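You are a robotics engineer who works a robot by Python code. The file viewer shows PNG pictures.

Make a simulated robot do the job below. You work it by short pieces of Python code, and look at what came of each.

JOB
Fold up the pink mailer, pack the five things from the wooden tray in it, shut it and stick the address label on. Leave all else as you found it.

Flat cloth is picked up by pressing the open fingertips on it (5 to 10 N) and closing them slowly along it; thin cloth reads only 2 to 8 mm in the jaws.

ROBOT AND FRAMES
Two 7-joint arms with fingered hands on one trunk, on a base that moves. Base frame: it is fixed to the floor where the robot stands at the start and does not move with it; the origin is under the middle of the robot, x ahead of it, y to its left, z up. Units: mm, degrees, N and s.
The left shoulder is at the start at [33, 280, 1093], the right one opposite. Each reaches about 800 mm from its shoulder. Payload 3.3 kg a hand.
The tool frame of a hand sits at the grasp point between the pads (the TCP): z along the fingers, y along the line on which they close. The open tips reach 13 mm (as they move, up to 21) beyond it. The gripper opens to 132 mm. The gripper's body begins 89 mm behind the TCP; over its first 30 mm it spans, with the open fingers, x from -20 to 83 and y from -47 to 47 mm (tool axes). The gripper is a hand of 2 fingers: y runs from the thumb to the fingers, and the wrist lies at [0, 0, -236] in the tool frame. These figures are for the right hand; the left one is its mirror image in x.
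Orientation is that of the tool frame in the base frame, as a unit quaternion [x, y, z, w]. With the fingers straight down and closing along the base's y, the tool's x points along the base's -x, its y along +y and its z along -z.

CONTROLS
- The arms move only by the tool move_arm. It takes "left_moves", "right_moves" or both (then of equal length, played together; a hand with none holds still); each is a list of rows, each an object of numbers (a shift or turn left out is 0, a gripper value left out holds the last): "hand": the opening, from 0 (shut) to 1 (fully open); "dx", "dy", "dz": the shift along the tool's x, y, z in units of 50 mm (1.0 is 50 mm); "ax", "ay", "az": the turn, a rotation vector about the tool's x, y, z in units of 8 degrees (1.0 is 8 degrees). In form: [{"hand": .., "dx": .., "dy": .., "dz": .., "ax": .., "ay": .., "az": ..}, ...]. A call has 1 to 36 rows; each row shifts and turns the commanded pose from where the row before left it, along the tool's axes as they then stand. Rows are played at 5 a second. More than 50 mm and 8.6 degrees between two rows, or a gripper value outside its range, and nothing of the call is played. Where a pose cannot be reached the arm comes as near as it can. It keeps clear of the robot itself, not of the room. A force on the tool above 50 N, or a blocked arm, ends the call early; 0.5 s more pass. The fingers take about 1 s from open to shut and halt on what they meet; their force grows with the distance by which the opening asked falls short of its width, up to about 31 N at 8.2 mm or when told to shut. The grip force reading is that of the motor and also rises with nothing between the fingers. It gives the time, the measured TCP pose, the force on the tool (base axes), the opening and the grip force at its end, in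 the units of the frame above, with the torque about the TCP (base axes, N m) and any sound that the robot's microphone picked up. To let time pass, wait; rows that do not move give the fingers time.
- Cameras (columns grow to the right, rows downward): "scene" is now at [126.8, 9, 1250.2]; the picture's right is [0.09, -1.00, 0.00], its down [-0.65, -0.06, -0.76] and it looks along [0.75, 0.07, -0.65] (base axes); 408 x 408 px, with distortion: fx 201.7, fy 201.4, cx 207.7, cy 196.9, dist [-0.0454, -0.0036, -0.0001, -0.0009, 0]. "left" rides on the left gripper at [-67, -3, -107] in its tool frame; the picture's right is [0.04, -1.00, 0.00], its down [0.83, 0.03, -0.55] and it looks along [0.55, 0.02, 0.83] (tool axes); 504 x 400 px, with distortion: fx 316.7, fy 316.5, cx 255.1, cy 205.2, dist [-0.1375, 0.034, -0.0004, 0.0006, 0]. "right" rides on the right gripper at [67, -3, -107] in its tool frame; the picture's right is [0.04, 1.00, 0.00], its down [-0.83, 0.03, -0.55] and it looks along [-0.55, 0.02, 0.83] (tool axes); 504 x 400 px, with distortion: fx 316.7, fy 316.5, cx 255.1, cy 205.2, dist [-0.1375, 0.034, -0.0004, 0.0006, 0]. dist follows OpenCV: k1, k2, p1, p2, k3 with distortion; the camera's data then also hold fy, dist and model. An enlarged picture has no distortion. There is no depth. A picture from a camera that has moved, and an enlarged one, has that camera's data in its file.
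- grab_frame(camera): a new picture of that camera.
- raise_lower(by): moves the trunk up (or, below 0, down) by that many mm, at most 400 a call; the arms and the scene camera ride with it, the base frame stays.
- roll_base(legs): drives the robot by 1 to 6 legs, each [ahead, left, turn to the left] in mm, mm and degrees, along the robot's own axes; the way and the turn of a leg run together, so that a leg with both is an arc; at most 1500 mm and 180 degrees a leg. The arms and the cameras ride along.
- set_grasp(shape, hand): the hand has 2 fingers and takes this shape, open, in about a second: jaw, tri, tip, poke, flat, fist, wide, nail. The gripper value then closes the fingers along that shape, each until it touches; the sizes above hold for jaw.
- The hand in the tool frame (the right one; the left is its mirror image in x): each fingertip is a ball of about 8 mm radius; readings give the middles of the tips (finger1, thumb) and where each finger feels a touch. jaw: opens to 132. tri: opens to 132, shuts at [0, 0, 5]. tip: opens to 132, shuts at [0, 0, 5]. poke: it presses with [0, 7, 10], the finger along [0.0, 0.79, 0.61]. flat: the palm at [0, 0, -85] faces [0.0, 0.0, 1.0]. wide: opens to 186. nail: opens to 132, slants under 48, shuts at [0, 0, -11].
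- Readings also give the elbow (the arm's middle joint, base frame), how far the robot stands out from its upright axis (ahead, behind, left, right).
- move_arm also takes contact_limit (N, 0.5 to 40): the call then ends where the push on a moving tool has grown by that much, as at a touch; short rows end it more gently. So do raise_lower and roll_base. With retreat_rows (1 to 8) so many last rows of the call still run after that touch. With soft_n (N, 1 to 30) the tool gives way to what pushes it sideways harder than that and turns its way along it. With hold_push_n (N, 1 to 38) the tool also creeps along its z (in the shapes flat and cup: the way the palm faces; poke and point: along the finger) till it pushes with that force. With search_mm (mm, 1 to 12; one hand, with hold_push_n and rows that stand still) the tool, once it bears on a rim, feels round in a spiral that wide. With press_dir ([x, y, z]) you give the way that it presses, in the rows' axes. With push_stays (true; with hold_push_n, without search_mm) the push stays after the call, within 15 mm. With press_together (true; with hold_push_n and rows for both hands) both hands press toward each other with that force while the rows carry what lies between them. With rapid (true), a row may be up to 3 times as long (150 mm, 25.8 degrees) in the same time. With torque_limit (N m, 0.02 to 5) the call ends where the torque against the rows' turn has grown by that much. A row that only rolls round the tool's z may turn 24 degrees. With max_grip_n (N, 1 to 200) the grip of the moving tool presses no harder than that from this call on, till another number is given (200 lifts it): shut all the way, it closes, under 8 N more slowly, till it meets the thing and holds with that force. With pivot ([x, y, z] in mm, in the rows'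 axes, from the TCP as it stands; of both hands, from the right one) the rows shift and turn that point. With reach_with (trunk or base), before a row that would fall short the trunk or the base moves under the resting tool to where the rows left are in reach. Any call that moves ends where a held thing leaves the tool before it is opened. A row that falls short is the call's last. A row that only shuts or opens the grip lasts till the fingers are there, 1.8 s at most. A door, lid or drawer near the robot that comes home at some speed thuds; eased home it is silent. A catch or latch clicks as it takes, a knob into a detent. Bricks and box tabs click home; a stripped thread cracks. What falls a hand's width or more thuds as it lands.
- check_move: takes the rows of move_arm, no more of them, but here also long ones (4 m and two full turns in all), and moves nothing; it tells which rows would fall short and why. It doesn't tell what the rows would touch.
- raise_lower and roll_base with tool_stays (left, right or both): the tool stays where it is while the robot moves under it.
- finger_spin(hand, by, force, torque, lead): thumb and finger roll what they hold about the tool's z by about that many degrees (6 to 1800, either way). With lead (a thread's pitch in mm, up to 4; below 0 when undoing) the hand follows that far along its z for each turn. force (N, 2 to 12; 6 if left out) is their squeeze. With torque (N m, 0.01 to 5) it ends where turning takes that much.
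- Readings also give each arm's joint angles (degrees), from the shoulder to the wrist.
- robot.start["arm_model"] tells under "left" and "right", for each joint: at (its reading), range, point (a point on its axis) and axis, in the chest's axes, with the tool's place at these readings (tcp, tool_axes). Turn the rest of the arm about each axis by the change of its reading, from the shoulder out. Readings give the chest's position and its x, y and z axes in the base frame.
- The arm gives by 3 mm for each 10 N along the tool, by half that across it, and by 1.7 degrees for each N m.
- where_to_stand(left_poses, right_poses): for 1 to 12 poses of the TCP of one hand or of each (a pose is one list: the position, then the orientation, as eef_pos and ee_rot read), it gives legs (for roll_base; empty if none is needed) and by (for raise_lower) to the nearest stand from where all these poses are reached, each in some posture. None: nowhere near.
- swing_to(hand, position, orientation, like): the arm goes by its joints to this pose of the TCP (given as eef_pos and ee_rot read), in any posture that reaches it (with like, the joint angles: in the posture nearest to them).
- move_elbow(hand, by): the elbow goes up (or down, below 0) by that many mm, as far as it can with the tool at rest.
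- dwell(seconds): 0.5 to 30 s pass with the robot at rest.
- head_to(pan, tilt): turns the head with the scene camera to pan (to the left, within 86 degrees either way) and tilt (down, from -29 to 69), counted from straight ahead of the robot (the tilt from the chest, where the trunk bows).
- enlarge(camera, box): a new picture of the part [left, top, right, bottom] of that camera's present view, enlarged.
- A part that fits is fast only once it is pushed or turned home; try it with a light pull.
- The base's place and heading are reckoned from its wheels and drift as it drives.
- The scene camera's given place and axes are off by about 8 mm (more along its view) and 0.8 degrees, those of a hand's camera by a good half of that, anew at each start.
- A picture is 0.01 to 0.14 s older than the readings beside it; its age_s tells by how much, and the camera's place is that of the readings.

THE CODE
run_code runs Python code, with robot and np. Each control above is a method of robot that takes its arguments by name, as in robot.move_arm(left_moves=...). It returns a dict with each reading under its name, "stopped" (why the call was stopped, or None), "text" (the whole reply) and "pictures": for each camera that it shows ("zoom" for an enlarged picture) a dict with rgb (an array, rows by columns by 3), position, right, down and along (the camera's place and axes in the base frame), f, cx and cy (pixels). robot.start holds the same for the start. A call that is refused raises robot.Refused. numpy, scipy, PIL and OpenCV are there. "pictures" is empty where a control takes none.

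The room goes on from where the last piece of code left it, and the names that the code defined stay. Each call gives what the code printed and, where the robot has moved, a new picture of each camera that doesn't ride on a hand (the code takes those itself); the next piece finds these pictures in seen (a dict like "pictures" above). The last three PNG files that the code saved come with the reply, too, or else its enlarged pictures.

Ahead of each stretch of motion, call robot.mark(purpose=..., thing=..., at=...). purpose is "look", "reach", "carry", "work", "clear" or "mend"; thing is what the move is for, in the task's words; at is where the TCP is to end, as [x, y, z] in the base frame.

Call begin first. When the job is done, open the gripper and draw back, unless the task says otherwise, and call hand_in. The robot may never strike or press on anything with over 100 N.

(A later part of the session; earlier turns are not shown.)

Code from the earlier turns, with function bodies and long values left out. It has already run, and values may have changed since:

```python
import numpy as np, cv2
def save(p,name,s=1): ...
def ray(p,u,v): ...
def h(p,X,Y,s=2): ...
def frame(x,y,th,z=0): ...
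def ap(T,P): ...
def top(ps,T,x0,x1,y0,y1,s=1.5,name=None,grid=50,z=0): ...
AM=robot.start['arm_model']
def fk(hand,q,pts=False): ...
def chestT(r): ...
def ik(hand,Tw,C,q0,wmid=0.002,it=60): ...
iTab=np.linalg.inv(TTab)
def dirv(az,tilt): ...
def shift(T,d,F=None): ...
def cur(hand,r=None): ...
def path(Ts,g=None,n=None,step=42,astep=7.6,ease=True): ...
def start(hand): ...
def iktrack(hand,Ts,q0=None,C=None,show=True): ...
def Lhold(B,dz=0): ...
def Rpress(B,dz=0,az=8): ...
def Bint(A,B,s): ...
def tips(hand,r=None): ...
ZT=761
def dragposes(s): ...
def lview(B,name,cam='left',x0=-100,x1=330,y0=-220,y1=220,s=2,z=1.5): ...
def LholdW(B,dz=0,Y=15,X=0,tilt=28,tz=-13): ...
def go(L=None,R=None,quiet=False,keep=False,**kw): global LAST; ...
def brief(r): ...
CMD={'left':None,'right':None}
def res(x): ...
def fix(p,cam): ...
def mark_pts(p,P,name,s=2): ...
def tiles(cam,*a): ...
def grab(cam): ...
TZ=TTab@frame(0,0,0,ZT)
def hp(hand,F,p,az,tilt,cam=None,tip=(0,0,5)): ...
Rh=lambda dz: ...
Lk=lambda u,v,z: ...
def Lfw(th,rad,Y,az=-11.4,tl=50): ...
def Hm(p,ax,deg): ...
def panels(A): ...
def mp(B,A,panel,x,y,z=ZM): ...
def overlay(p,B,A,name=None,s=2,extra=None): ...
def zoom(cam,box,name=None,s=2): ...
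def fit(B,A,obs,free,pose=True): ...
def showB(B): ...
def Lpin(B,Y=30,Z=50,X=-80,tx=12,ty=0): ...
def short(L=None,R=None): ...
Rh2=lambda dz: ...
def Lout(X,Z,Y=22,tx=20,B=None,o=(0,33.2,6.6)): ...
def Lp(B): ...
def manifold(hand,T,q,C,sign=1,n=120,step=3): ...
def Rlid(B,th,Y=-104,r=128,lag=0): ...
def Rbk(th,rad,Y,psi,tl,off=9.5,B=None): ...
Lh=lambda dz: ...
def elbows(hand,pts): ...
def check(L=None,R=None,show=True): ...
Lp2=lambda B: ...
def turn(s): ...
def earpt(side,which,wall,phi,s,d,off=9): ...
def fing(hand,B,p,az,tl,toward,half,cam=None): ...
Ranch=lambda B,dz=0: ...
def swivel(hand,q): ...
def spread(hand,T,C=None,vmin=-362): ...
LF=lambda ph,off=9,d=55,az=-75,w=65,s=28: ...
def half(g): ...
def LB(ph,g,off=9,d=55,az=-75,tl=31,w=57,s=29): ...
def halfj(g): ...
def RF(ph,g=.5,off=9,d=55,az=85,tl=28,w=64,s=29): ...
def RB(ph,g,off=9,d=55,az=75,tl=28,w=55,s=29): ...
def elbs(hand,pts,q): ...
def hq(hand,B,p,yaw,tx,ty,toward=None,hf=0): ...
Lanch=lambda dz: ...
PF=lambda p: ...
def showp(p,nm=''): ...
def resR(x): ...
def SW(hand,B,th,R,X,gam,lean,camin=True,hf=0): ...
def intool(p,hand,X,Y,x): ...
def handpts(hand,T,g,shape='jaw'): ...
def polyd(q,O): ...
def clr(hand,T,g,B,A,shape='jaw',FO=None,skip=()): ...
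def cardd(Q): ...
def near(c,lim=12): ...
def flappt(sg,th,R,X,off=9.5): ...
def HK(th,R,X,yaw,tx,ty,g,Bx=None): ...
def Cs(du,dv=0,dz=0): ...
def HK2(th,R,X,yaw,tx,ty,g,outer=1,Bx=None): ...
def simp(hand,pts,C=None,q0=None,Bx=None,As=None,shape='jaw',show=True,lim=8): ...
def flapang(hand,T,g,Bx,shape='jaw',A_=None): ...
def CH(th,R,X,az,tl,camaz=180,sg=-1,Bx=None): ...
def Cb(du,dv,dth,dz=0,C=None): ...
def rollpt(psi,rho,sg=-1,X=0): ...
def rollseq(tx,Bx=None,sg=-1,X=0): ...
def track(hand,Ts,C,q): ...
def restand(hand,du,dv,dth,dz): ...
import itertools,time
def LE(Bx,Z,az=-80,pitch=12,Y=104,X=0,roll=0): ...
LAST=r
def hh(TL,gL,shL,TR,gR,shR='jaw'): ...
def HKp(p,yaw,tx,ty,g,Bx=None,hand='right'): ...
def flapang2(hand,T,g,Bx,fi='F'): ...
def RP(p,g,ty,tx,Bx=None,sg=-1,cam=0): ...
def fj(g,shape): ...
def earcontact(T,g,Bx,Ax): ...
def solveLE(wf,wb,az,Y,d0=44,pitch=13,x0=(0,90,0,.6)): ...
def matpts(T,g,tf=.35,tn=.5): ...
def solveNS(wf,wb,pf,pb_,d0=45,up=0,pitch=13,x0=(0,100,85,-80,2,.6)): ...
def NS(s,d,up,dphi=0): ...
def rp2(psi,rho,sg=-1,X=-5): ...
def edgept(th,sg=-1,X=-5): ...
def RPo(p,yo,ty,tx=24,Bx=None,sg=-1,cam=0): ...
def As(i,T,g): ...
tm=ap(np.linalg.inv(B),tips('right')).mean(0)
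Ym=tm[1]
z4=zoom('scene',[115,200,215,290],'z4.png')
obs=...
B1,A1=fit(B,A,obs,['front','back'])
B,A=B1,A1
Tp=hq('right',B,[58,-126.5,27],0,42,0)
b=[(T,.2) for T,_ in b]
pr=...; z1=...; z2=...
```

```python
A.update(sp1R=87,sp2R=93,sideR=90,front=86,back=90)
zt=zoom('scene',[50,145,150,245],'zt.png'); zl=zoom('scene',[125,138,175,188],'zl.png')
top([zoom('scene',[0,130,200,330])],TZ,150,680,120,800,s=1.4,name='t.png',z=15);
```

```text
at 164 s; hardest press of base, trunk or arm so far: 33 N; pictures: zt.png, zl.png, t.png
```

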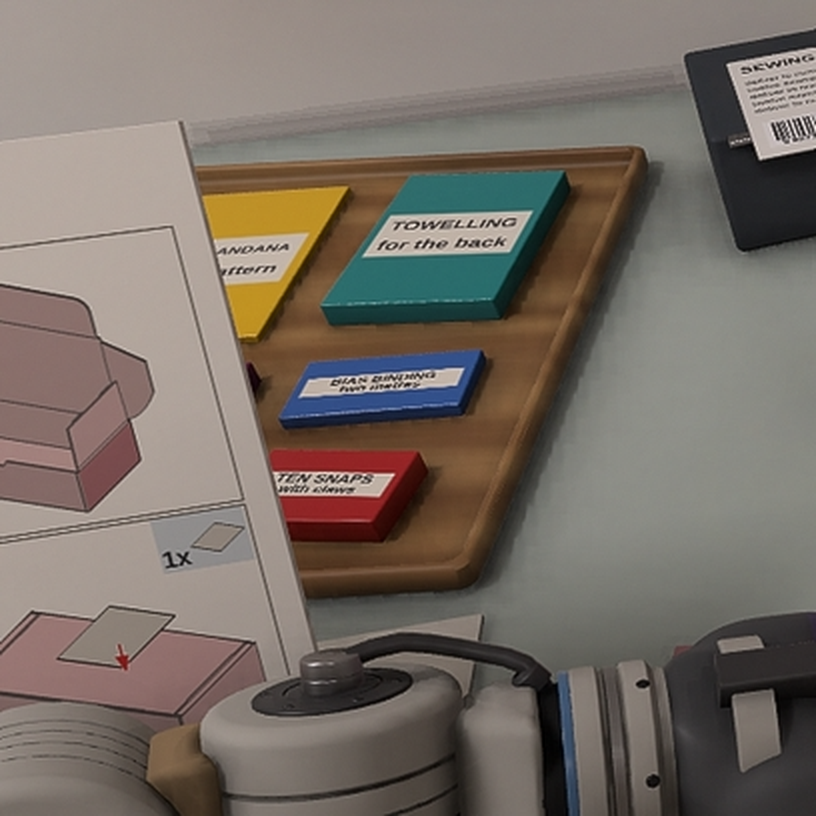

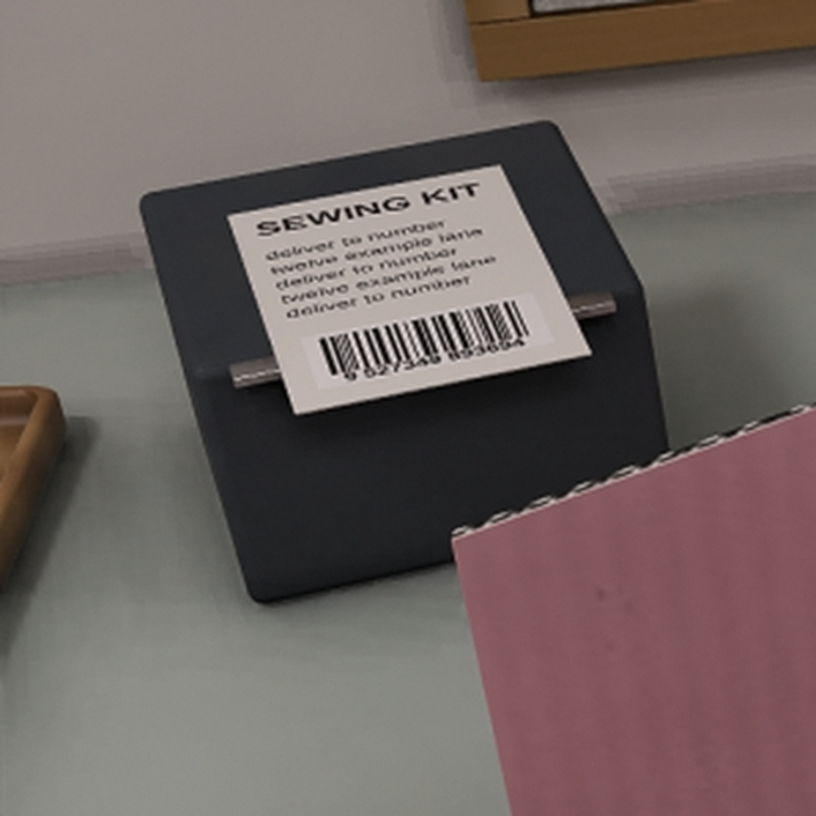

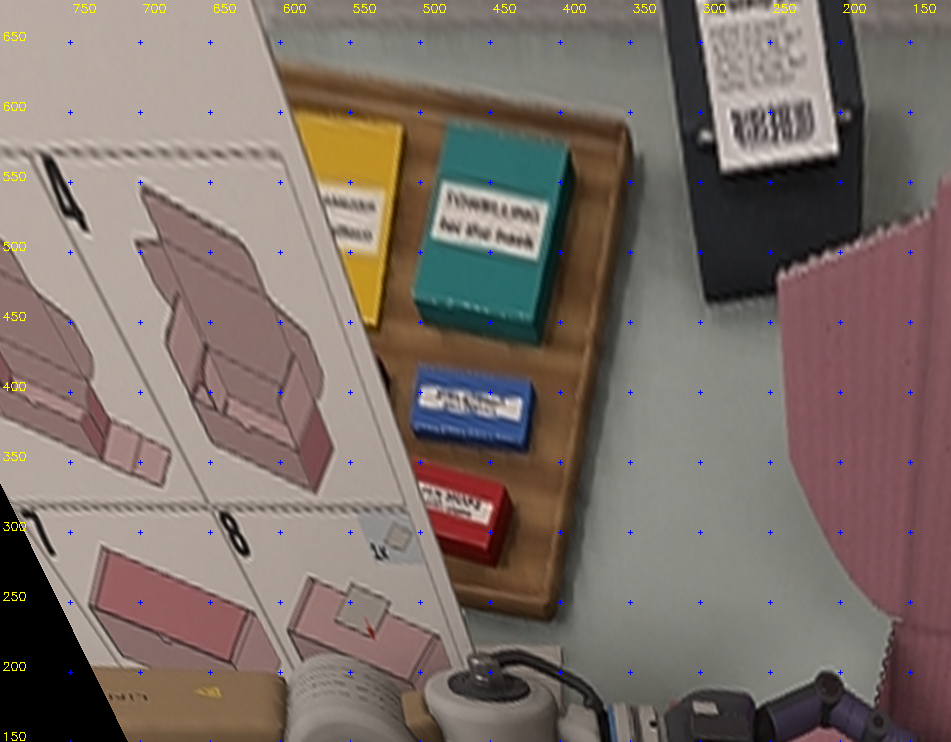

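```python
B3=TZ@frame(52,40,9)
def Lc(p,tx,ty,Bx): return hq('left',Bx,p,0,tx,-ty)          # closed left hand, camera toward the lid, wrist leaning out by ty
def earseq(Bx,p0=35): return [Lc(earpt('L','F',86,ph,42,52,off),tx,ty,Bx) for ph,off,tx,ty in ((p0,16,14,14),(65,20,12,14),(95,21,10,12),(125,18,8,8),(158,11,6,5))]
def LH(p,az,tl,g,Bx):
    T=hp('left',Bx,p,az,tl,cam=dirv(az,tl+90)); y=T[:3,1]; return (shift(T,np.sign(y@Bx[:3,1])*halfj(g)*y),g)
def hookseq(Bx):
    return [LH([-104,186,20],-14,48,.45,Bx),LH([-100,186,-14],-10,59,.5,Bx),LH([-62,186,-21],-10,61,.5,Bx),LH(flappt(1,12,68,-60,14),-18,60,.5,Bx),LH(flappt(1,30,84,-58,12),-32,55,.45,Bx),LH(flappt(1,50,108,-50,12),-42,45,.4,Bx),LH(flappt(1,70,130,-35,11),-45,37,.33,Bx)]
def rollL(Bx):
    k=dict(Bx=Bx,sg=1)
    return [RP(edgept(90,1),.28,22,24,**k),RP(rp2(30,66,1),.34,22,24,**k),RP(rp2(60,65,1),.46,23,24,**k),RPo(rp2(88,64,1),141,22,**k),RPo(rp2(104,57,1),135,15,**k),RPo(rp2(122,54,1),133,8,**k),RPo(rp2(142,50,1),132,2,**k),RPo(rp2(162,46,1),132,-1,**k),(hq('left',Bx,[-5,122,40],0,24,0),0),(hq('left',Bx,[58,122,18],0,46,0),.2)]
es=earseq(B3); hs=hookseq(B3); rs=rollL(B3)
Lhov=Lc([-62,185,110],14,14,B3)
pLall=path([Lhov]+es+[Lc([-45,150,100],12,12,B3)]+[s[0] for s in hs+rs],None,step=45)
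def Ranch(Bx,dz=0,az=40,tl=28): return hp('right',Bx,[12,-22,12+dz],az,tl,cam=dirv(az,tl+90))
def Cabs(u,v,hd,dz=0):
    x,y,h0=LAST['robot x, y, heading']; p=ap(iTab,[x,y,0]); return Cb(u-p[0],v-p[1],hd-(h0+7),dz)
def movebase(hand,T,q,u,v,hd,dz=0):
    x,y,h0=LAST['robot x, y, heading']; p=ap(iTab,[x,y,0]); em=0; vm=0
    for s in np.linspace(0,1,8)[1:]:
        C=Cb((u-p[0])*s,(v-p[1])*s,(hd-(h0+7))*s,dz*s); q,e=ik(hand,T,C,q); em=max(em,e); vm=min(vm,ap(np.linalg.inv(TZ)@C,fk(hand,q,True)[1][3])[1])
    return q,em,vm
C0=chestT(LAST)
ql0,e,_,m=track('left',[p[0] for p in path([cur('left'),Lhov])],C0,np.array(LAST['left_joint angles'])); print('left hover',e,m,ql0.round())
qr0,e,v,m=track('right',[p[0] for p in path([cur('right'),hq('right',B3,[54,-122,20],0,42,0),Ranch(B3,90),Ranch(B3)])],C0,np.array(LAST['right_joint angles'])); print('right anchor',e,v,m,qr0.round())
for st in [(-410,225,0),(-410,160,10),(-400,130,20),(-440,160,5),(-460,160,0),(-440,120,10),(-470,200,-8),(-420,220,15),(-380,200,20),(-380,160,25)]:
    ql,e1,_=movebase('left',Lhov,ql0,*st); qr,e2,v2=movebase('right',Ranch(B3),qr0,*st)
    q,e,_,m=track('left',[p[0] for p in pLall],Cabs(*st),ql); print(st,'move',round(e1),round(e2),round(v2),qr.round(),'| left e',round(e),'mg',round(m))
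```

```text
left hover 0.00890910166051326 8.521747306195778 [119.  16. -99. 129. -75.  -2. -36.]
right anchor 0.038762238059191254 -194.55210291331787 5.3101120043959895 [ 106.    5. -133.   72.  -22.   20. -167.]
(-410, 225, 0) move 0 0 -206 [ 115.   35. -140.  104.  -24.    1. -163.] | left e 68 mg 0
(-410, 160, 10) move 0 0 -239 [ 118.   40. -140.  115.  -27.  -11. -152.] | left e 49 mg 0
(-400, 130, 20) move 0 0 -252 [ 121.   49. -144.  128.  -31.  -21. -145.] | left e 60 mg 0
(-440, 160, 5) move 0 0 -223 [ 114.   30. -137.  101.  -26.   -1. -155.] | left e 42 mg 0
(-460, 160, 0) move 0 0 -205 [ 110.   21. -135.   88.  -25.    7. -157.] | left e 40 mg 0
(-440, 120, 10) move 0 0 -238 [ 114.   31. -136.  106.  -28.   -7. -149.] | left e 30 mg 0
(-470, 200, -8) move 0 0 -163 [ 106.   13. -135.   71.  -23.   19. -164.] | left e 47 mg 0
(-420, 220, 15) move 0 0 -237 [ 124.   60. -146.  119.  -30.   -8. -164.] | left e 84 mg 0
(-380, 200, 20) move 0 0 -268 [ 127.   71. -146.  134.  -38.  -20. -160.] | left e 81 mg 0
(-380, 160, 25) move 0 0 -273 [ 126.   69. -146.  138.  -40.  -26. -151.] | left e 85 mg 0
at 164 s; hardest press of base, trunk or arm so far: 33 N; pictures: none, as the robot has not moved
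```

```python
st=(-440,120,10); ql,e1,_=movebase('left',Lhov,ql0,*st)
C=Cabs(*st); q=ql
for i,(T,_) in enumerate(pLall):
    q,e=ik('left',T,C,q)
    if i%2==0 or e>1: print(i,(np.linalg.inv(B3)@T)[:3,3].round(),q.round(),round(e,1))
for st in [(-440,120,10,100),(-460,160,0,100),(-500,120,5,0),(-520,160,0,0),(-480,100,10,60),(-440,160,5,150),(-410,160,10,150),(-410,225,0,180),(-470,200,-8,120)]:
    ql,e1,_=movebase('left',Lhov,ql0,*st); qr,e2,v2=movebase('right',Ranch(B3),qr0,*st)
    q,e,_,m=track('left',[p[0] for p in pLall],Cabs(*st),ql); print(st,'move',round(e1),round(e2),round(v2),qr.round(),'| left e',round(e),'mg',round(m))
```

```text
0 [-66. 185.  78.] [ 110.    7. -103.  101.  -63.   -1.  -84.] 0.0
2 [-33. 149.  51.] [ 106.   -4. -107.   79.  -61.    6.  -94.] 0.0
4 [-54.  81.  51.] [ 102.  -22. -100.   53.  -74.    9. -103.] 9.6
6 [-46. 154. 105.] [104.  -1. -90.  83. -78.  -0. -95.] 0.0
8 [-64. 190.  86.] [103.   5. -93. 109. -80. -19. -82.] 0.0
10 [-91. 216.  47.] [ 104.   -3. -111.  126.  -83.  -41.  -58.] 0.0
12 [-98. 226.   5.] [ 103.  -22. -136.  123.  -84.  -55.  -33.] 16.0
13 [-93. 228. -14.] [  97.  -22. -141.  117.  -84.  -62.  -33.] 30.3
14 [-56. 229. -15.] [  94.  -22. -144.  111.  -84.  -66.  -35.] 10.9
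16 [-45. 238.  22.] [ 101.   14. -146.  125.   13.  -68. -151.] 0.0
18 [-35. 236.  60.] [ 116.   19. -140.  124.   -8.  -41. -140.] 0.0
20 [-16. 203. 123.] [ 130.   11. -133.  112.  -22.   -7. -128.] 0.0
22 [-11. 189. 132.] [ 130.    9. -130.  108.  -27.   -4. -111.] 0.0
24 [ -9. 183. 137.] [ 129.    7. -126.  105.  -31.   -1.  -96.] 0.0
26 [ -8. 170. 139.] [ 128.    5. -123.  101.  -35.    2.  -81.] 0.0
28 [ -7. 114. 114.] [ 123.   -5. -122.   91.  -36.    2.  -74.] 0.0
30 [-7. 99. 66.] [ 118.  -18. -126.   80.  -42.    5.  -74.] 0.0
32 [ -7. 113.  42.] [  92.  -22.  -89.   52.  -84.  -26. -109.] 3.1
34 [ 15. 123.  40.] [ 90. -19. -95.  65. -80. -38. -99.] 0.0
36 [ 54. 122.  21.] [  87.  -20. -103.   60.  -67.  -44. -105.] 0.0
(-440, 120, 10, 100) move 0 0 -219 [  98.   28. -138.   95.  -18.  -12. -156.] | left e 20 mg 0
(-460, 160, 0, 100) move 0 0 -187 [  95.   17. -137.   76.  -17.    4. -163.] | left e 35 mg 0
(-500, 120, 5, 0) move 0 0 -207 [ 108.   19. -134.   80.  -26.    9. -155.] | left e 15 mg 0
(-520, 160, 0, 0) move 0 0 -169 [ 105.   14. -135.   65.  -24.   20. -161.] | left e 42 mg 0
(-480, 100, 10, 60) move 0 0 -219 [ 102.   24. -136.   87.  -23.   -3. -153.] | left e 17 mg 0
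(-440, 160, 5, 150) move 0 0 -191 [  89.   24. -139.   81.  -12.   -5. -164.] | left e 18 mg 0
(-410, 160, 10, 150) move 0 0 -207 [  91.   33. -142.   96.   -9.  -16. -164.] | left e 27 mg 0
(-410, 225, 0, 180) move 0 0 -170 [  85.   26. -143.   78.   -6.   -2. -172.] | left e 25 mg 0
(-470, 200, -8, 120) move 0 0 -151 [  87.    7. -138.   53.  -15.   18. -169.] | left e 22 mg 0
at 164 s; hardest press of base, trunk or arm so far: 33 N; pictures: none, as the robot has not moved
```

```python
def earseq(Bx,p0=35): return [Lc(earpt('L','F',86,ph,44,52,off),tx,ty,Bx) for ph,off,tx,ty in ((p0,16,14,16),(65,19,12,18),(95,17,10,20),(125,15,8,20),(158,11,6,20))]
def hookseq(Bx):
    return [LH([-104,190,20],-24,48,.45,Bx),LH([-100,188,-14],-20,60,.5,Bx),LH([-62,178,-21],-20,62,.5,Bx),LH(flappt(1,12,62,-60,14),-24,60,.5,Bx),LH(flappt(1,30,80,-58,12),-34,55,.45,Bx),LH(flappt(1,50,106,-50,12),-42,45,.4,Bx),LH(flappt(1,70,130,-35,11),-45,37,.33,Bx)]
def evalst(Bx,sts):
    es=earseq(Bx); hs=hookseq(Bx); rs=rollL(Bx); Lhov=Lc([-62,185,110],14,16,Bx)
    pl_=path([Lhov]+es+[Lc([-45,150,100],12,18,Bx)]+[s[0] for s in hs+rs],None,step=45)
    ql0,e,_,m=track('left',[p[0] for p in path([cur('left'),Lhov])],C0,np.array(LAST['left_joint angles']))
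    qr0,e,v,m=track('right',[p[0] for p in path([cur('right'),hq('right',Bx,[54,-122,20],0,42,0),Ranch(Bx,90),Ranch(Bx)])],C0,np.array(LAST['right_joint angles']))
    for st in sts:
        ql,e1,_=movebase('left',Lhov,ql0,*st); qr,e2,v2=movebase('right',Ranch(Bx),qr0,*st)
        q,e,_,m=track('left',[p[0] for p in pl_],Cabs(*st),ql); print(st,'move',round(e1),round(e2),round(v2),qr.round(),'| left e',round(e),'mg',round(m))
for vb,yaw in ((70,9),(70,14)):
    Bx=TZ@frame(52+(yaw-9)*3.3,vb,yaw); print(vb,yaw)
    evalst(Bx,[(-460,80,0),(-460,40,0),(-480,80,8),(-440,40,10),(-480,120,8),(-450,80,15),(-500,120,0),(-440,80,5,100),(-460,120,10,80)])
```

```text
70 9
(-460, 80, 0) move 0 0 -200 [ 106.    5. -128.   78.  -30.    6. -148.] | left e 69 mg 0
(-460, 40, 0) move 0 0 -204 [ 105.   -2. -127.   71.  -32.    8. -146.] | left e 45 mg 0
(-480, 80, 8) move 0 0 -206 [ 108.   15. -130.   85.  -30.    2. -147.] | left e 18 mg 0
(-440, 40, 10) move 0 0 -222 [ 109.   13. -128.   94.  -34.   -6. -138.] | left e 34 mg 0
(-480, 120, 8) move 0 0 -199 [ 110.   21. -132.   89.  -29.    2. -150.] | left e 5 mg 0
(-450, 80, 15) move 0 0 -219 [ 112.   26. -133.  104.  -32.   -9. -140.] | left e 17 mg 0
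(-500, 120, 0) move 0 0 -171 [ 105.    7. -131.   68.  -28.   15. -155.] | left e 7 mg 0
(-440, 80, 5, 100) move 0 0 -197 [  94.   10. -133.   81.  -23.   -7. -150.] | left e 46 mg 0
(-460, 120, 10, 80) move 0 0 -194 [  99.   23. -135.   90.  -22.   -8. -153.] | left e 23 mg 0
70 14
(-460, 80, 0) move 0 0 -190 [ 105.    3. -131.   69.  -27.   14. -154.] | left e 58 mg 0
(-460, 40, 0) move 0 0 -195 [ 103.   -4. -130.   63.  -29.   16. -152.] | left e 65 mg 0
(-480, 80, 8) move 0 0 -198 [ 107.   13. -133.   77.  -27.   10. -153.] | left e 7 mg 0
(-440, 40, 10) move 0 0 -220 [ 109.   12. -131.   88.  -30.    1. -145.] | left e 78 mg 0
(-480, 120, 8) move 0 0 -190 [ 109.   19. -135.   82.  -25.   10. -156.] | left e 0 mg 0
(-450, 80, 15) move 0 0 -217 [ 112.   26. -135.   98.  -28.   -3. -148.] | left e 9 mg 0
(-500, 120, 0) move 0 0 -156 [ 103.    3. -134.   57.  -25.   24. -160.] | left e 30 mg 0
(-440, 80, 5, 100) move 0 0 -191 [  94.    8. -135.   73.  -21.    1. -156.] | left e 65 mg 0
(-460, 120, 10, 80) move 0 0 -187 [  99.   21. -137.   83.  -19.    0. -158.] | left e 17 mg 0
at 164 s; hardest press of base, trunk or arm so far: 33 N; pictures: none, as the robot has not moved
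```

```python
Bx=TZ@frame(66,70,14)
es=earseq(Bx); hs=hookseq(Bx); rs=rollL(Bx)
keys=[('ear0',es[0]),('ear4',es[-1]),('h0',hs[0][0]),('h1',hs[1][0]),('h2',hs[2][0]),('h4',hs[4][0]),('h5',hs[5][0]),('r0',rs[0][0]),('r3',rs[3][0]),('r8',rs[8][0]),('palm',rs[9][0])]
for st in [(-480,120,8),(-480,120,14),(-450,120,20)]:
    print(st)
    for n,T in keys: print('  ',n.ljust(5),spread('left',T,Cabs(*st)))
    print('   anchor',spread('right',Ranch(Bx),Cabs(*st)))
```

```text
(-480, 120, 8)
   ear0  ..bb|O.......O|OOOOOOO..|.....
   ear4  ....|......OOO|OOOOOOb..|.....
   h0    ....|..OOOOOO.|.OOOOOO..|.....
   h1    bOOO|OOOOOOO..|OOOOO....|.....
   h2    bbOO|OOOOOOOOO|OOOOOO...|.....
   h4    .bOO|OOOOOOOO.|.........|.....
   h5    .bbb|OO.......|.........|.....
   r0    ...b|bOO....OO|OOOOOOO..|.....
   r3    ....|b....OOOO|OOOOOOO..|.....
   r8    ....|.bbb...bb|bbbb.....|.....
   palm  ....|..bbOOOOO|bbbb.....|.....
   anchor bbbO|....OOOO.|.OOOOO...|...b.
(-480, 120, 14)
   ear0  ...b|bbO....OO|OOOOOOO..|.....
   ear4  ....|.........|bbbbbb...|.....
   h0    ..bb|O.OO..OOO|OOOOOOO..|.....
   h1    bOOO|OOOOOOOOO|OOOOOb...|.....
   h2    bbOO|OOOOOOOOO|OOO......|.....
   h4    .bOO|OOOOOOOO.|OOOOOO...|.....
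   h5    ..bb|b........|.........|.....
   r0    ....|bbb....OO|OOOOOOOO.|.....
   r3    ....|bbbOOOOOO|OOOOObbb.|.....
   r8    ....|.........|.........|.....
   palm  ....|...bbbbbb|.........|.....
   anchor bbOO|OO...O...|OOOOO....|...bb
(-450, 120, 20)
   ear0  ....|bbb....OO|OOOOOObb.|.....
   ear4  ....|.........|.........|.....
   h0    ....|..OO.....|.........|.....
   h1    bOOO|OOOOOOOOO|OOOOO....|.....
   h2    bOOO|OOOOOOOOO|OOO......|.....
   h4    .bOO|OOOOOOOO.|.........|.....
   h5    ...b|b........|.........|.....
   r0    ....|.......OO|OOOOOOOb.|.....
   r3    ....|..bbbbOOO|OOObbb...|.....
   r8    ....|.........|.........|.....
   palm  ....|....bbb..|.........|.....
   anchor bbOO|O........|...OO....|...bb
at 164 s; hardest press of base, trunk or arm so far: 33 N; pictures: none, as the robot has not moved
```

```python
def hookseq(Bx):
    k=dict(Bx=Bx,sg=1)
    return [RP([-104,190,20],.4,16,46,**k),RP([-102,188,-13],.45,16,58,**k),RP([-62,184,-21],.45,18,61,**k),RP(flappt(1,12,66,-60,14),.45,28,60,**k),RP(flappt(1,30,82,-58,12),.42,42,54,**k),RP(flappt(1,50,106,-50,12),.38,42,42,**k),RP(flappt(1,70,130,-35,11),.33,32,30,**k)]
def score(Bx,st,cache={}):
    key=tuple(Bx[:2,[0,3]].round(2).ravel())
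    if key not in cache:
        es=earseq(Bx); hs=hookseq(Bx); rs=rollL(Bx); Lhov=Lc([-62,185,110],14,16,Bx)
        pl_=path([Lhov]+es+[Lc([-45,150,100],12,18,Bx)]+[s[0] for s in hs+rs],None,step=60,astep=8.2)
        ql0=track('left',[p[0] for p in path([cur('left'),Lhov])],C0,np.array(LAST['left_joint angles']))[0]
        qr0=track('right',[p[0] for p in path([cur('right'),hq('right',Bx,[54,-122,20],0,42,0),Ranch(Bx,90),Ranch(Bx)])],C0,np.array(LAST['right_joint angles']))[0]
        cache[key]=(Lhov,pl_,ql0,qr0)
    Lhov,pl_,ql0,qr0=cache[key]
    ql,e1,_=movebase('left',Lhov,ql0,*st); qr,e2,v2=movebase('right',Ranch(Bx),qr0,*st)
    q,e,_,m=track('left',[p[0] for p in pl_],Cabs(*st),ql); rg=np.array(AM['right']['range'])
    return round(e+e1+e2,1),round(m,1),round(np.minimum(qr-rg[:,0],rg[:,1]-qr).min()),round(v2)
rng=np.random.default_rng(0); res=[]; t0=time.time()
Bs={(58,70,11):None,(66,70,14):None,(52,40,9):None}
while time.time()-t0<45:
    k=list(Bs)[rng.integers(3)]; st=(int(rng.uniform(-520,-400)),int(rng.uniform(60,230)),int(rng.uniform(-16,10)),int(rng.choice([0,0,100,160])))
    res.append((score(TZ@frame(*k),st),k,st))
res.sort(key=lambda r:(r[0][0]>1,r[0][0] if r[0][0]>1 else -min(r[0][1],r[0][2]))); print(len(res))
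for x in res[:16]: print(x)
```

```text
92
((np.float64(0.1), np.float64(0.5), 10, -186), (52, 40, 9), (-482, 105, 6, 160))
((np.float64(0.8), np.float64(0.5), 9, -167), (66, 70, 14), (-458, 118, 9, 160))
((np.float64(0.1), np.float64(0.5), 11, -164), (58, 70, 11), (-499, 127, 7, 100))
((np.float64(1.2), np.float64(0.5), 8, -182), (52, 40, 9), (-460, 149, 4, 160))
((np.float64(4.0), np.float64(0.5), 0, -136), (66, 70, 14), (-490, 84, 1, 160))
((np.float64(6.8), np.float64(0.5), 12, -157), (58, 70, 11), (-517, 87, 6, 100))
((np.float64(9.2), np.float64(0.5), 5, -150), (52, 40, 9), (-518, 188, -2, 100))
((np.float64(15.3), np.float64(0.5), 7, -186), (52, 40, 9), (-447, 171, 7, 160))
((np.float64(23.3), np.float64(0.5), 1, -120), (66, 70, 14), (-444, 223, -6, 160))
((np.float64(23.6), np.float64(0.5), 11, -167), (52, 40, 9), (-511, 101, -1, 100))
((np.float64(25.1), np.float64(0.5), 11, -172), (58, 70, 11), (-507, 166, 8, 0))
((np.float64(27.7), np.float64(0.5), 8, -140), (66, 70, 14), (-505, 174, 0, 0))
((np.float64(30.1), np.float64(0.5), 11, -193), (66, 70, 14), (-468, 143, 9, 0))
((np.float64(30.6), np.float64(0.5), 5, -131), (58, 70, 11), (-509, 180, 4, 160))
((np.float64(30.9), np.float64(0.5), 13, -176), (58, 70, 11), (-486, 92, 6, 100))
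((np.float64(31.0), np.float64(0.5), 11, -228), (52, 40, 9), (-455, 135, 8, 0))
at 164 s; hardest press of base, trunk or arm so far: 33 N; pictures: none, as the robot has not moved
```

```python
Bx=TZ@frame(58,70,11); Lhov,pl_,ql0,qr0=score.__defaults__[0][tuple(Bx[:2,[0,3]].round(2).ravel())]
for st in [(-480,140,0,60),(-499,127,7,100)]:
    q,e1,_=movebase('left',Lhov,ql0,*st); C=Cabs(*st); print(st)
    for i,(T,_) in enumerate(pl_):
        q,e=ik('left',T,C,q)
        if i%2==0 or e>1: print(i,(np.linalg.inv(Bx)@T)[:3,3].round(),q.round(),round(e,1),round(swivel('left',q)))
```

```text
(-480, 140, 0, 60)
0 [-66. 185.  79.] [ 100.   20. -106.  103.  -60.  -12.  -85.] 0.0 106
2 [-34. 150.  53.] [  95.   15. -107.   86.  -53.   -5.  -96.] 0.0 106
4 [-54.  82.  52.] [  94.    2. -106.   72.  -55.    2.  -96.] 0.0 106
6 [-46. 152. 105.] [ 101.   16. -103.   93.  -61.   -5.  -89.] 0.0 105
8 [-62. 188.  86.] [ 100.   20. -107.  112.  -62.  -26.  -77.] 0.0 106
10 [-93. 214.  48.] [  94.   12. -116.  122.  -73.  -51.  -53.] 0.0 112
12 [-108.  225.   10.] [  94.  -21. -146.  117.  -84.  -56.   -3.] 0.7 141
13 [-107.  225.   -8.] [  89.  -19. -146.  111.  -84.  -58.   -8.] 17.3 137
14 [-105.  225.  -22.] [  82.  -17. -146.  103.  -84.  -64.  -13.] 30.0 133
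15 [-66. 221. -30.] [  77.  -14. -146.   93.  -84.  -72.  -16.] 11.2 131
16 [-65. 225. -22.] [  70.    3. -127.   98.  -83.  -89.  -33.] 0.0 109
18 [-63. 230.  -5.] [  85.   -3. -146.  110.  -63.  -84.  -23.] 6.1 136
19 [-62. 231.   2.] [  83.   -4. -146.  110.  -84.  -87.    1.] 15.7 134
20 [-61. 231.  13.] [  85.   -3. -146.  114.  -84.  -89.    4.] 26.0 135
21 [-57. 231.  34.] [  91.   -3. -146.  121.  -84.  -86.    6.] 39.8 138
22 [-52. 230.  59.] [  96.   -4. -146.  127.  -84.  -84.    8.] 54.3 141
24 [-38. 209. 106.] [ 119.   23. -144.  120.  -14.  -27.  -82.] 0.0 137
26 [ -7. 159. 139.] [ 125.    8. -138.  102.  -28.   -5.  -72.] 0.0 142
28 [ -7. 104.  82.] [ 114.   -3. -138.   89.  -27.   -6.  -70.] 0.0 143
30 [ -7. 100.  63.] [ 112.  -14. -139.   79.  -36.    1.  -69.] 0.0 148
32 [ -7. 110.  43.] [ 107.  -22. -141.   65.  -48.    9.  -75.] 0.0 148
34 [  4. 125.  43.] [ 107.  -22. -142.   74.  -49.   -5.  -68.] 0.0 150
36 [ 42. 123.  28.] [  97.  -22. -141.   64.  -53.  -19.  -74.] 0.0 143
(-499, 127, 7, 100)
0 [-66. 185.  79.] [  95.   10. -109.   86.  -53.   -8. -100.] 0.0 108
2 [-34. 150.  53.] [  90.    2. -111.   64.  -48.    3. -109.] 0.0 109
4 [-54.  82.  52.] [  88.  -13. -112.   45.  -50.   13. -110.] 0.0 110
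6 [-46. 152. 105.] [  95.    5. -105.   74.  -56.   -1. -104.] 0.0 106
8 [-62. 188.  86.] [  93.   13. -108.   95.  -53.  -24.  -95.] 0.0 106
10 [-93. 214.  48.] [  86.   14. -115.  107.  -50.  -50.  -89.] 0.0 108
12 [-108.  225.   10.] [  79.    9. -126.  105.  -39.  -71.  -89.] 0.0 113
14 [-105.  225.  -22.] [  73.   -1. -140.   94.  -28.  -82.  -86.] 0.0 124
16 [-65. 225. -22.] [  69.    7. -146.   87.   34.  -71. -135.] 0.0 134
18 [-63. 230.  -5.] [  72.   15. -145.   93.   41.  -59. -136.] 0.0 136
20 [-61. 231.  13.] [  77.   23. -143.   98.   35.  -46. -128.] 0.0 136
22 [-52. 230.  59.] [  91.   28. -139.  104.   11.  -31. -113.] 0.0 132
24 [-38. 209. 106.] [ 105.   21. -134.  103.  -15.  -20.  -95.] 0.0 129
26 [ -7. 159. 139.] [ 111.    4. -129.   84.  -31.   -2.  -86.] 0.0 133
28 [ -7. 104.  82.] [ 100.   -8. -131.   69.  -30.   -1.  -87.] 0.0 133
30 [ -7. 100.  63.] [  97.  -20. -135.   54.  -39.    5.  -87.] 0.0 138
32 [ -7. 110.  43.] [  71.  -22.  -65.   23.  -53.  -51. -158.] 0.0 56
34 [  4. 125.  43.] [  68.  -13.  -77.   45.  -54.  -55. -144.] 0.0 66
36 [ 42. 123.  28.] [  67.  -15.  -90.   39.  -34.  -51. -150.] 0.0 78
at 164 s; hardest press of base, trunk or arm so far: 33 N; pictures: none, as the robot has not moved
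```

```python
def endpt(th,X,dep=17,off=13): return flappt(1,th,158-dep,X,off)
def hookseq(Bx):
    k=dict(Bx=Bx,sg=1)
    return [RP([-62,300,50],.3,42,34,**k),RP([-62,302,-6],.42,57,42,**k),RP([-50,266,-19],.42,61,44,**k),RP(endpt(14,-48,17,14),.42,58,41,**k),RP(endpt(34,-40,17,12),.38,49,34,**k),RP(endpt(54,-28,16,11),.34,39,28,**k),RP(endpt(73,-14,15,11),.3,29,25,**k)]
score.__defaults__[0].clear()
res=[]; t0=time.time(); Bs={(66,40,15):0,(66,70,15):0,(56,55,12):0}
while time.time()-t0<45:
    k=list(Bs)[rng.integers(3)]; st=(int(rng.uniform(-510,-420)),int(rng.uniform(50,200)),int(rng.uniform(-14,10)),int(rng.choice([0,0,0,80])))
    res.append((score(TZ@frame(*k),st),k,st))
res.sort(key=lambda r:(r[0][0]>1,r[0][0] if r[0][0]>1 else -min(r[0][1],r[0][2]))); print(len(res))
for x in res[:16]: print(np.array(x[0]),x[1:])
```

```text
164
[   0.1   14.9   15.  -186. ] ((66, 70, 15), (-492, 60, 4, 0))
[   0.1   14.1   16.  -203. ] ((56, 55, 12), (-489, 71, 3, 0))
[   0.1   13.6   16.  -224. ] ((56, 55, 12), (-459, 60, 6, 0))
[   0.1   14.    13.  -160. ] ((56, 55, 12), (-509, 93, -4, 0))
[   0.    12.9   14.  -181. ] ((66, 70, 15), (-484, 84, 2, 0))
[   0.    12.7   13.  -203. ] ((56, 55, 12), (-454, 79, 2, 80))
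[   0.    12.1   13.  -171. ] ((56, 55, 12), (-493, 113, -4, 0))
[   0.    11.9   17.  -217. ] ((56, 55, 12), (-457, 67, 2, 0))
[   0.1   11.8   12.  -168. ] ((56, 55, 12), (-505, 79, 1, 80))
[   0.    11.5   15.  -201. ] ((66, 70, 15), (-459, 78, 4, 0))
[   0.1   11.5   16.  -191. ] ((56, 55, 12), (-475, 74, -4, 0))
[   0.    11.4   14.  -213. ] ((66, 40, 15), (-471, 70, 1, 0))
[   0.1   11.2   12.  -180. ] ((66, 70, 15), (-472, 77, 4, 80))
[   0.1   13.2   11.  -168. ] ((56, 55, 12), (-464, 73, -8, 80))
[   0.    10.8   16.  -216. ] ((66, 70, 15), (-436, 63, 7, 0))
[   0.1   10.2   14.  -175. ] ((66, 70, 15), (-496, 92, 3, 0))
at 164 s; hardest press of base, trunk or arm so far: 33 N; pictures: none, as the robot has not moved
```

```python
obs=[(z2,474,470,'front',-156.4,-123.3),(z2,414,617,'front',-80.2,-123.3),(z2,22,493,'front',-156.4,-11),(z2,481,449,'sideR',-81,-201.8),(z2,306,14,'back',155.4,-123.3),(z1,283,497,'front',-156.4,-123.3),(z1,239,175,'base',-79,-122)]
B,A=fit(B,A,obs,['front','back'])
B3=TZ@frame(56,55,12); Lhov=Lc([-62,185,112],14,16,B3)
CMD['right']=shift(cur('right'),[0,0,-9.]); CMD['left']=None
Ym=-126.3
Tg=lambda Bx:hq('right',Bx,[52,Ym,30],0,40,0)
b0=path([start('right'),Tg(B)],[.2,.2],n=3,ease=False)+[(Tg(B),0)]
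b1=path([Tg(Bint(B,B3,s)) for s in np.linspace(0,1,5)],[0]*5,n=9)
TsL=[start('left'),shift(start('left'),[0,0,34]),LE(B,125,-68,40,120,-5),Lhov]
a=path(TsL,[.2,.2,.1,.035],step=30)
print(len(a)); b=b0+[(Tg(B),0)]*max(0,len(a)-13)+b1
a=path(TsL,[.2,.2,.1,.035],n=len(b),step=30)
Bt=[B]*(len(b)-9)+[Bint(B,B3,s) for s in np.linspace(0,1,10)[1:]]
for i,((T,g),Bx) in enumerate(zip(a,Bt)): print(i,(np.linalg.inv(Bx)@T)[:3,3].round(),near(clr('left',T,g,Bx,{**A,'earFL':22 if i<2 else 55},'wide'),25))
print(check(a,b))
```

```text
res mm [1.23 1.15 0.29 0.19 0.06 1.18 2.4 ]
box at u,v [64.6  60.71] angle -11.6
{'front': np.float64(85.1), 'back': np.float64(88.7)}
19
0 [-16.  98.  89.] earFL:2(cam) front:11(Fprox) earBL:15(Tmid) inL:24(cam) spL:24(cam)
1 [-16.  99. 108.] earFL:6(cam)
2 [-12. 105. 118.] 
3 [ -8. 114. 125.] 
4 [ -6. 122. 128.] 
5 [ -8. 127. 128.] 
6 [-11. 131. 128.] 
7 [-15. 135. 128.] 
8 [-21. 138. 128.] 
9 [-28. 141. 128.] 
10 [-29. 145. 127.] 
11 [-30. 150. 127.] 
12 [-34. 154. 126.] 
13 [-38. 158. 125.] 
14 [-43. 163. 123.] 
15 [-50. 169. 122.] 
16 [-59. 175. 120.] 
17 [-65. 181. 118.] 
18 [-63. 186. 117.] 
OK
  R elbow min v -184.0 end [-218. -182.  363.] [ 103.   12. -127.   75.  -25.   -6. -144.]
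  L elbow end [-21. 449. 449.] [118.  18. -97. 133. -77.  -3. -30.]
True
at 164 s; hardest press of base, trunk or arm so far: 33 N; pictures: scene
```

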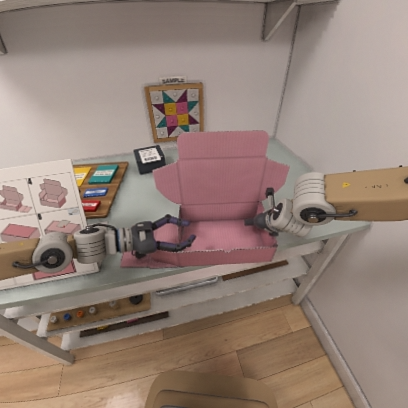

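```python
b1=path([Tg(Bint(B,B3,s)) for s in np.linspace(0,1,5)],[0]*5,n=12); b=b0+[(Tg(B),0)]*2+b1
a=path(TsL,[.2,.2,.1,.035],n=len(b),step=30)
if check(a,b):
    robot.mark(purpose='carry',thing='turn the mailer so that its left side wall overhangs the table edge',at=[float(v) for v in b[-1][0][:3,3]])
    r=go(a,b,keep=True)
    A.update(earFL=55,earBL=84,front=84,back=85)
    z1=zoom('scene',[100,130,320,330]); pl=grab('left'); pr=grab('right')
    overlay(z1,B3,A,'s.png'); overlay(pl,B3,A,'l.png'); overlay(pr,B3,A,'r.png')
```

```text
OK
  R elbow min v -184.0 end [-218. -182.  363.] [ 103.   12. -127.   75.  -25.   -6. -144.]
  L elbow end [-21. 449. 449.] [118.  18. -97. 133. -77.  -3. -30.]
   left off target [ 1.58 -1.59  0.03] 0.1
   right off target [ 1.91 -2.8  -0.13] 1.8
t 168.4 stopped: None
  L pos [392.7 226.3 877.7] uvz [-42.76 222.75 877.7 ] F [-0.5  0.6 -0.4] w 7.5 gf 0.1 q [ 124   16 -102  135  -71   -2  -28] elb [ -27  444 1235]
  R pos [531.8 -76.6 794.7] uvz [132.21 -60.94 794.7 ] F [ 0.6 -0.7 -0.5] w 6.5 gf 30.8 q [ 104   13 -127   79  -25  -10 -143] elb [-219 -190 1129]
   right_touch: [[0.2, 4.7, 4.1], [0.4, -4.9, 4.3]] | hardest press of base, trunk or arm so far: 33 N
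at 168 s; hardest press of base, trunk or arm so far: 33 N; pictures: scene, s.png, l.png, r.png
```

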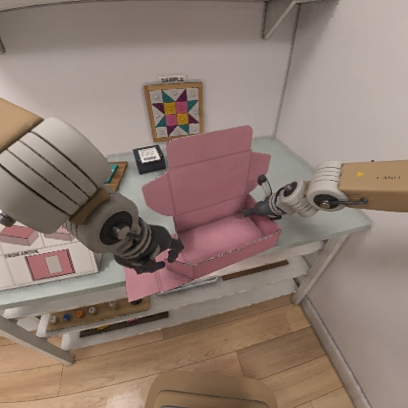

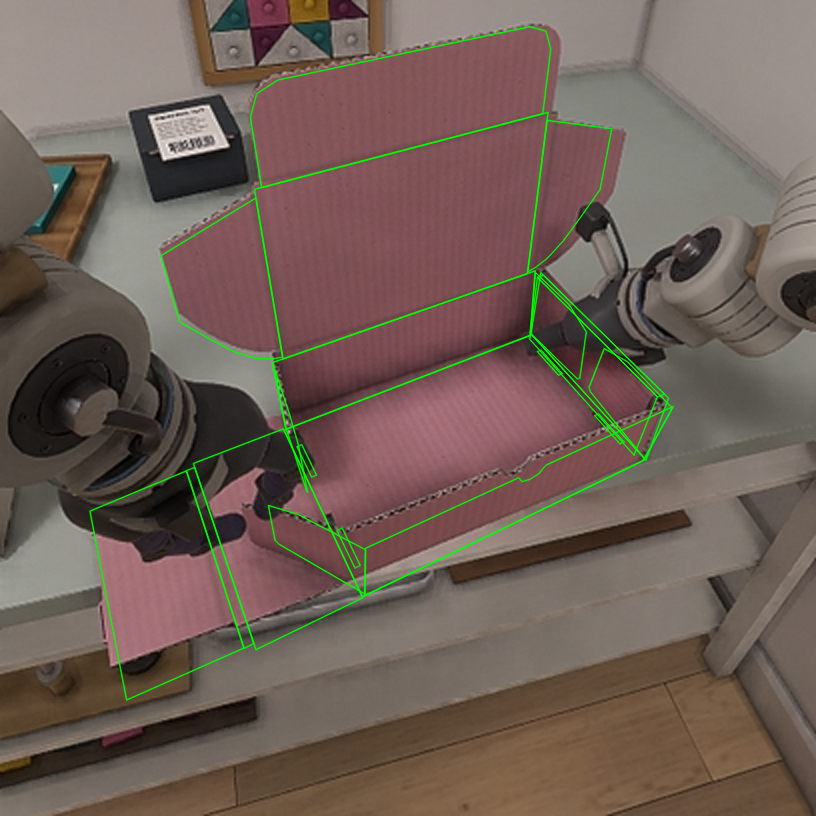

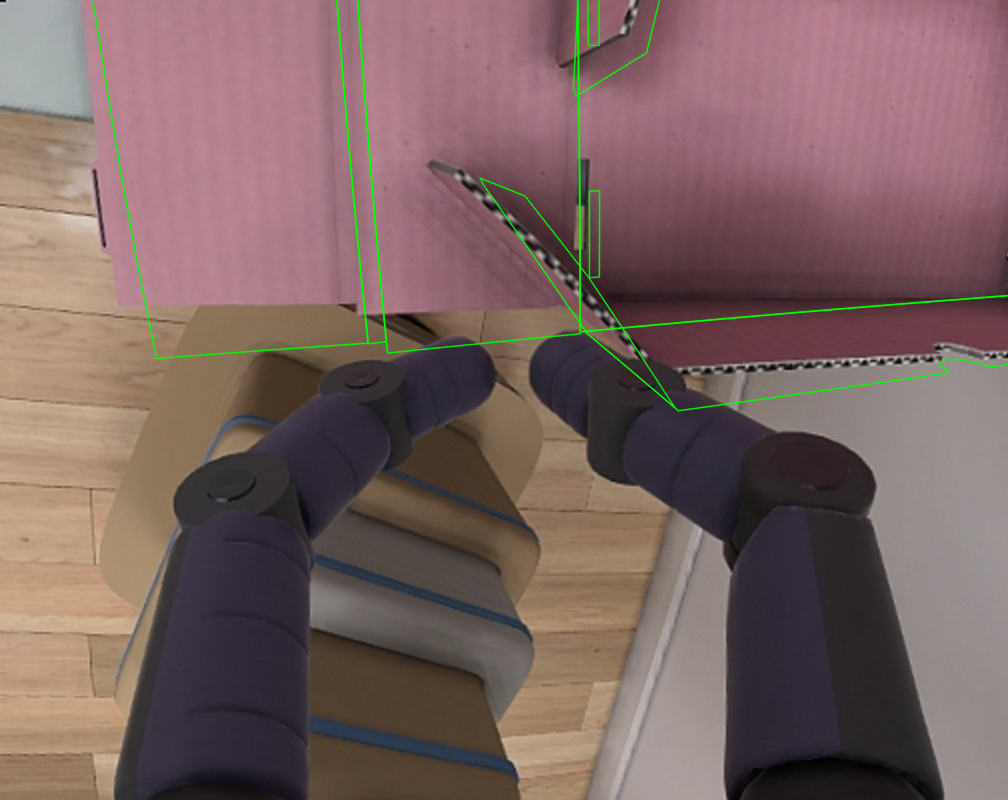

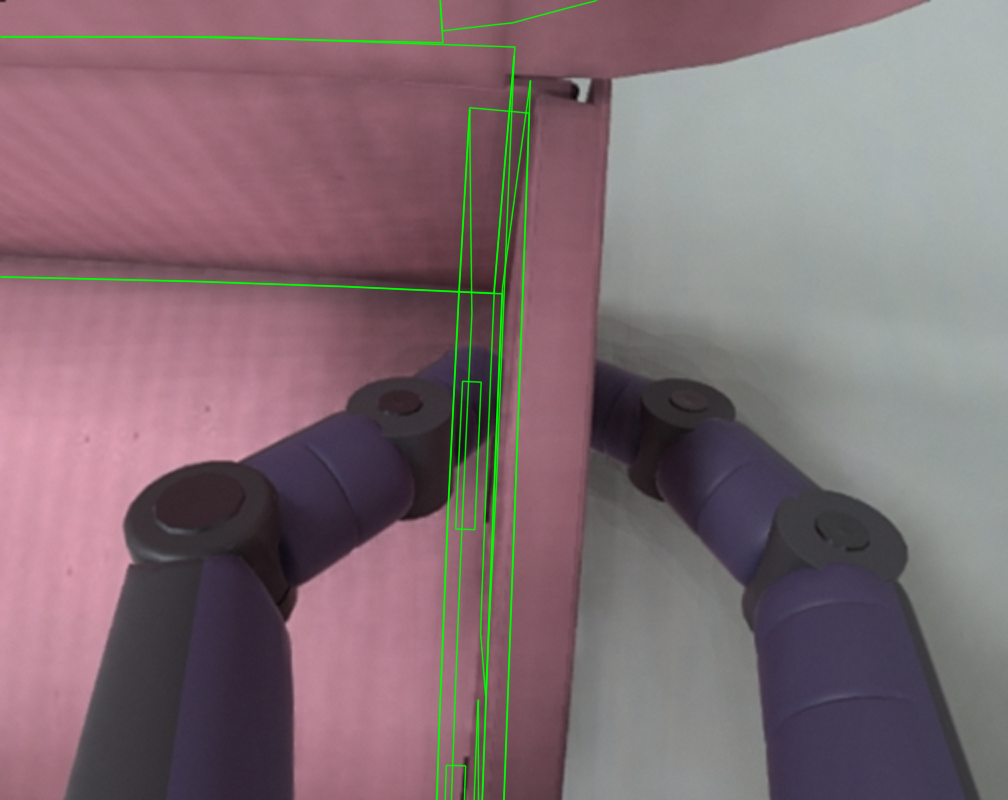

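```python
obs=[(pl,119,304,'inL',-73.8,283.2),(pl,357,312,'sideL',-81,201.8),(pl,585,160,'base',-25.9,119.2),(pl,580,249,'base',-58.8,119.2),(pl,431,162,'earFL',-83.1,194.8),(pl,460,175,'earFL',-139.2,197.8),(pl,562,65,'earBL',82.6,194.8),(pl,625,35,'earBL',138.7,197.8),(pl,938,353,'front',-156.4,11),
(z1,111,665,'inL',-73.8,283.2),(z1,344,529,'front',-156.4,123.3),(z1,665,402,'front',-156.4,-123.3),(z1,643,457,'front',-80.2,-123.3),(z1,275,354,'back',155.4,123.3),(z1,540,270,'back',155.4,-123.3),(z1,160,249,'wingL',281.4,181.6),(z1,624,130,'wingR',281.4,-181.6)]
B,A=fit(B3,A,obs,['front','back','earFL','earBL','lid'])
def onplane(p,X,Y,z=0,F=None):
    o,d=ray(*h(p,X,Y)); P=o+d*(ZT+z-o[2])/d[2]; return ap(np.linalg.inv(TZ if F is None else F),P)
print('table edge',onplane(pl,0,108),onplane(pl,88,118),onplane(z1,0,610),onplane(z1,815,423))
print('flap points u,v',ap(np.linalg.inv(TZ)@B,[[-74,283,0],[-55,266,0],[0,283,0]]))
overlay(pl,B,A,'l.png');
```

```text
res mm [3.08 3.53 1.32 1.66 3.45 1.01 3.45 2.24 2.43 4.04 1.65 3.31 6.82 2.66 3.46 1.21 3.01]
box at u,v [61.87 58.33] angle 9.1
{'front': np.float64(86.2), 'back': np.float64(90.1), 'earFL': np.float64(42.1), 'earBL': np.float64(83.8), 'lid': np.float64(-0.4)}
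table edge [  1.55 367.24   0.  ] [  2.12 340.72   0.  ] [  5.63 402.08   0.  ] [   0.25 -241.55    0.  ]
flap points u,v [[-56.01 326.04   0.  ]
 [-34.56 312.26   0.  ]
 [ 17.06 337.76   0.  ]]
at 168 s; hardest press of base, trunk or arm so far: 33 N; pictures: l.png
```

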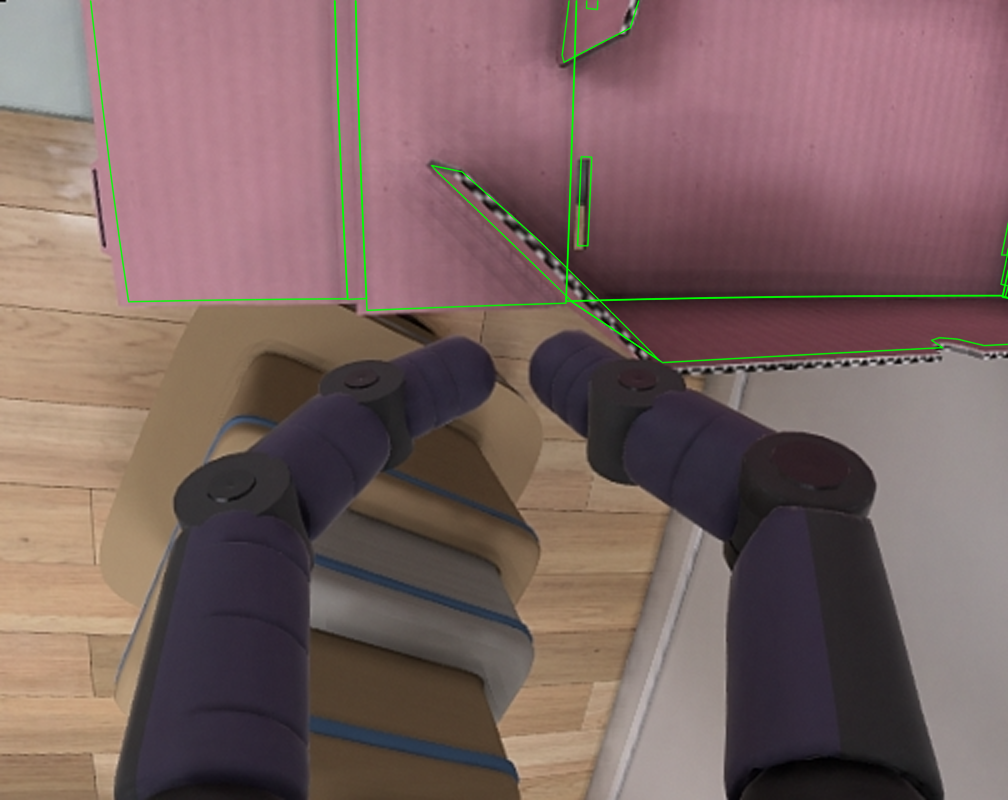

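```python
hs=hookseq(B); 
for T,g in hs+rollL(B)[:2]:
    th=flapang('left',T,g,B); print((np.linalg.inv(B)@T)[:3,3].round(),round(th[0]),th[1],'|',near(clr('left',T,g,B,{**A,'earFL':90,'sideL':th[0]}),30))
print(score(B,(-475,80,1)),score(B,(-470,70,2)),score(B,(-480,70,0)),score(B,(-480,90,0)))
```

```text
[-64. 324.  34.] 0  | 
[-64. 325. -34.] 0  | inL:11(Ttip)
[-52. 287. -48.] 4 Tmid R166 | inL:1(Tmid) table:20(cam)
[-50. 288.  -7.] 17 Tmid R164 | inL:0(Tmid) table:26(Ftip)
[-42. 274.  48.] 36 Tmid R165 | inL:0(Tmid) table:23(Ftip)
[-30. 244.  94.] 55 Tdist R161 | inL:0(Tdist)
[-16. 204. 125.] 73 Tdist R156 | inL:0(Tdist)
[ -7. 162. 139.] 90 Ttip R144 | inL:-0(Ttip)
[ -7. 131. 133.] 104 Ttip R141 | inL:-0(Ttip)
(np.float64(0.0), np.float64(15.6), 18, -203) (np.float64(0.0), np.float64(16.5), 18, -209) (np.float64(0.0), np.float64(18.3), 18, -199) (np.float64(0.0), np.float64(14.7), 17, -196)
at 168 s; hardest press of base, trunk or arm so far: 33 N; pictures: none, as the robot has not moved
```

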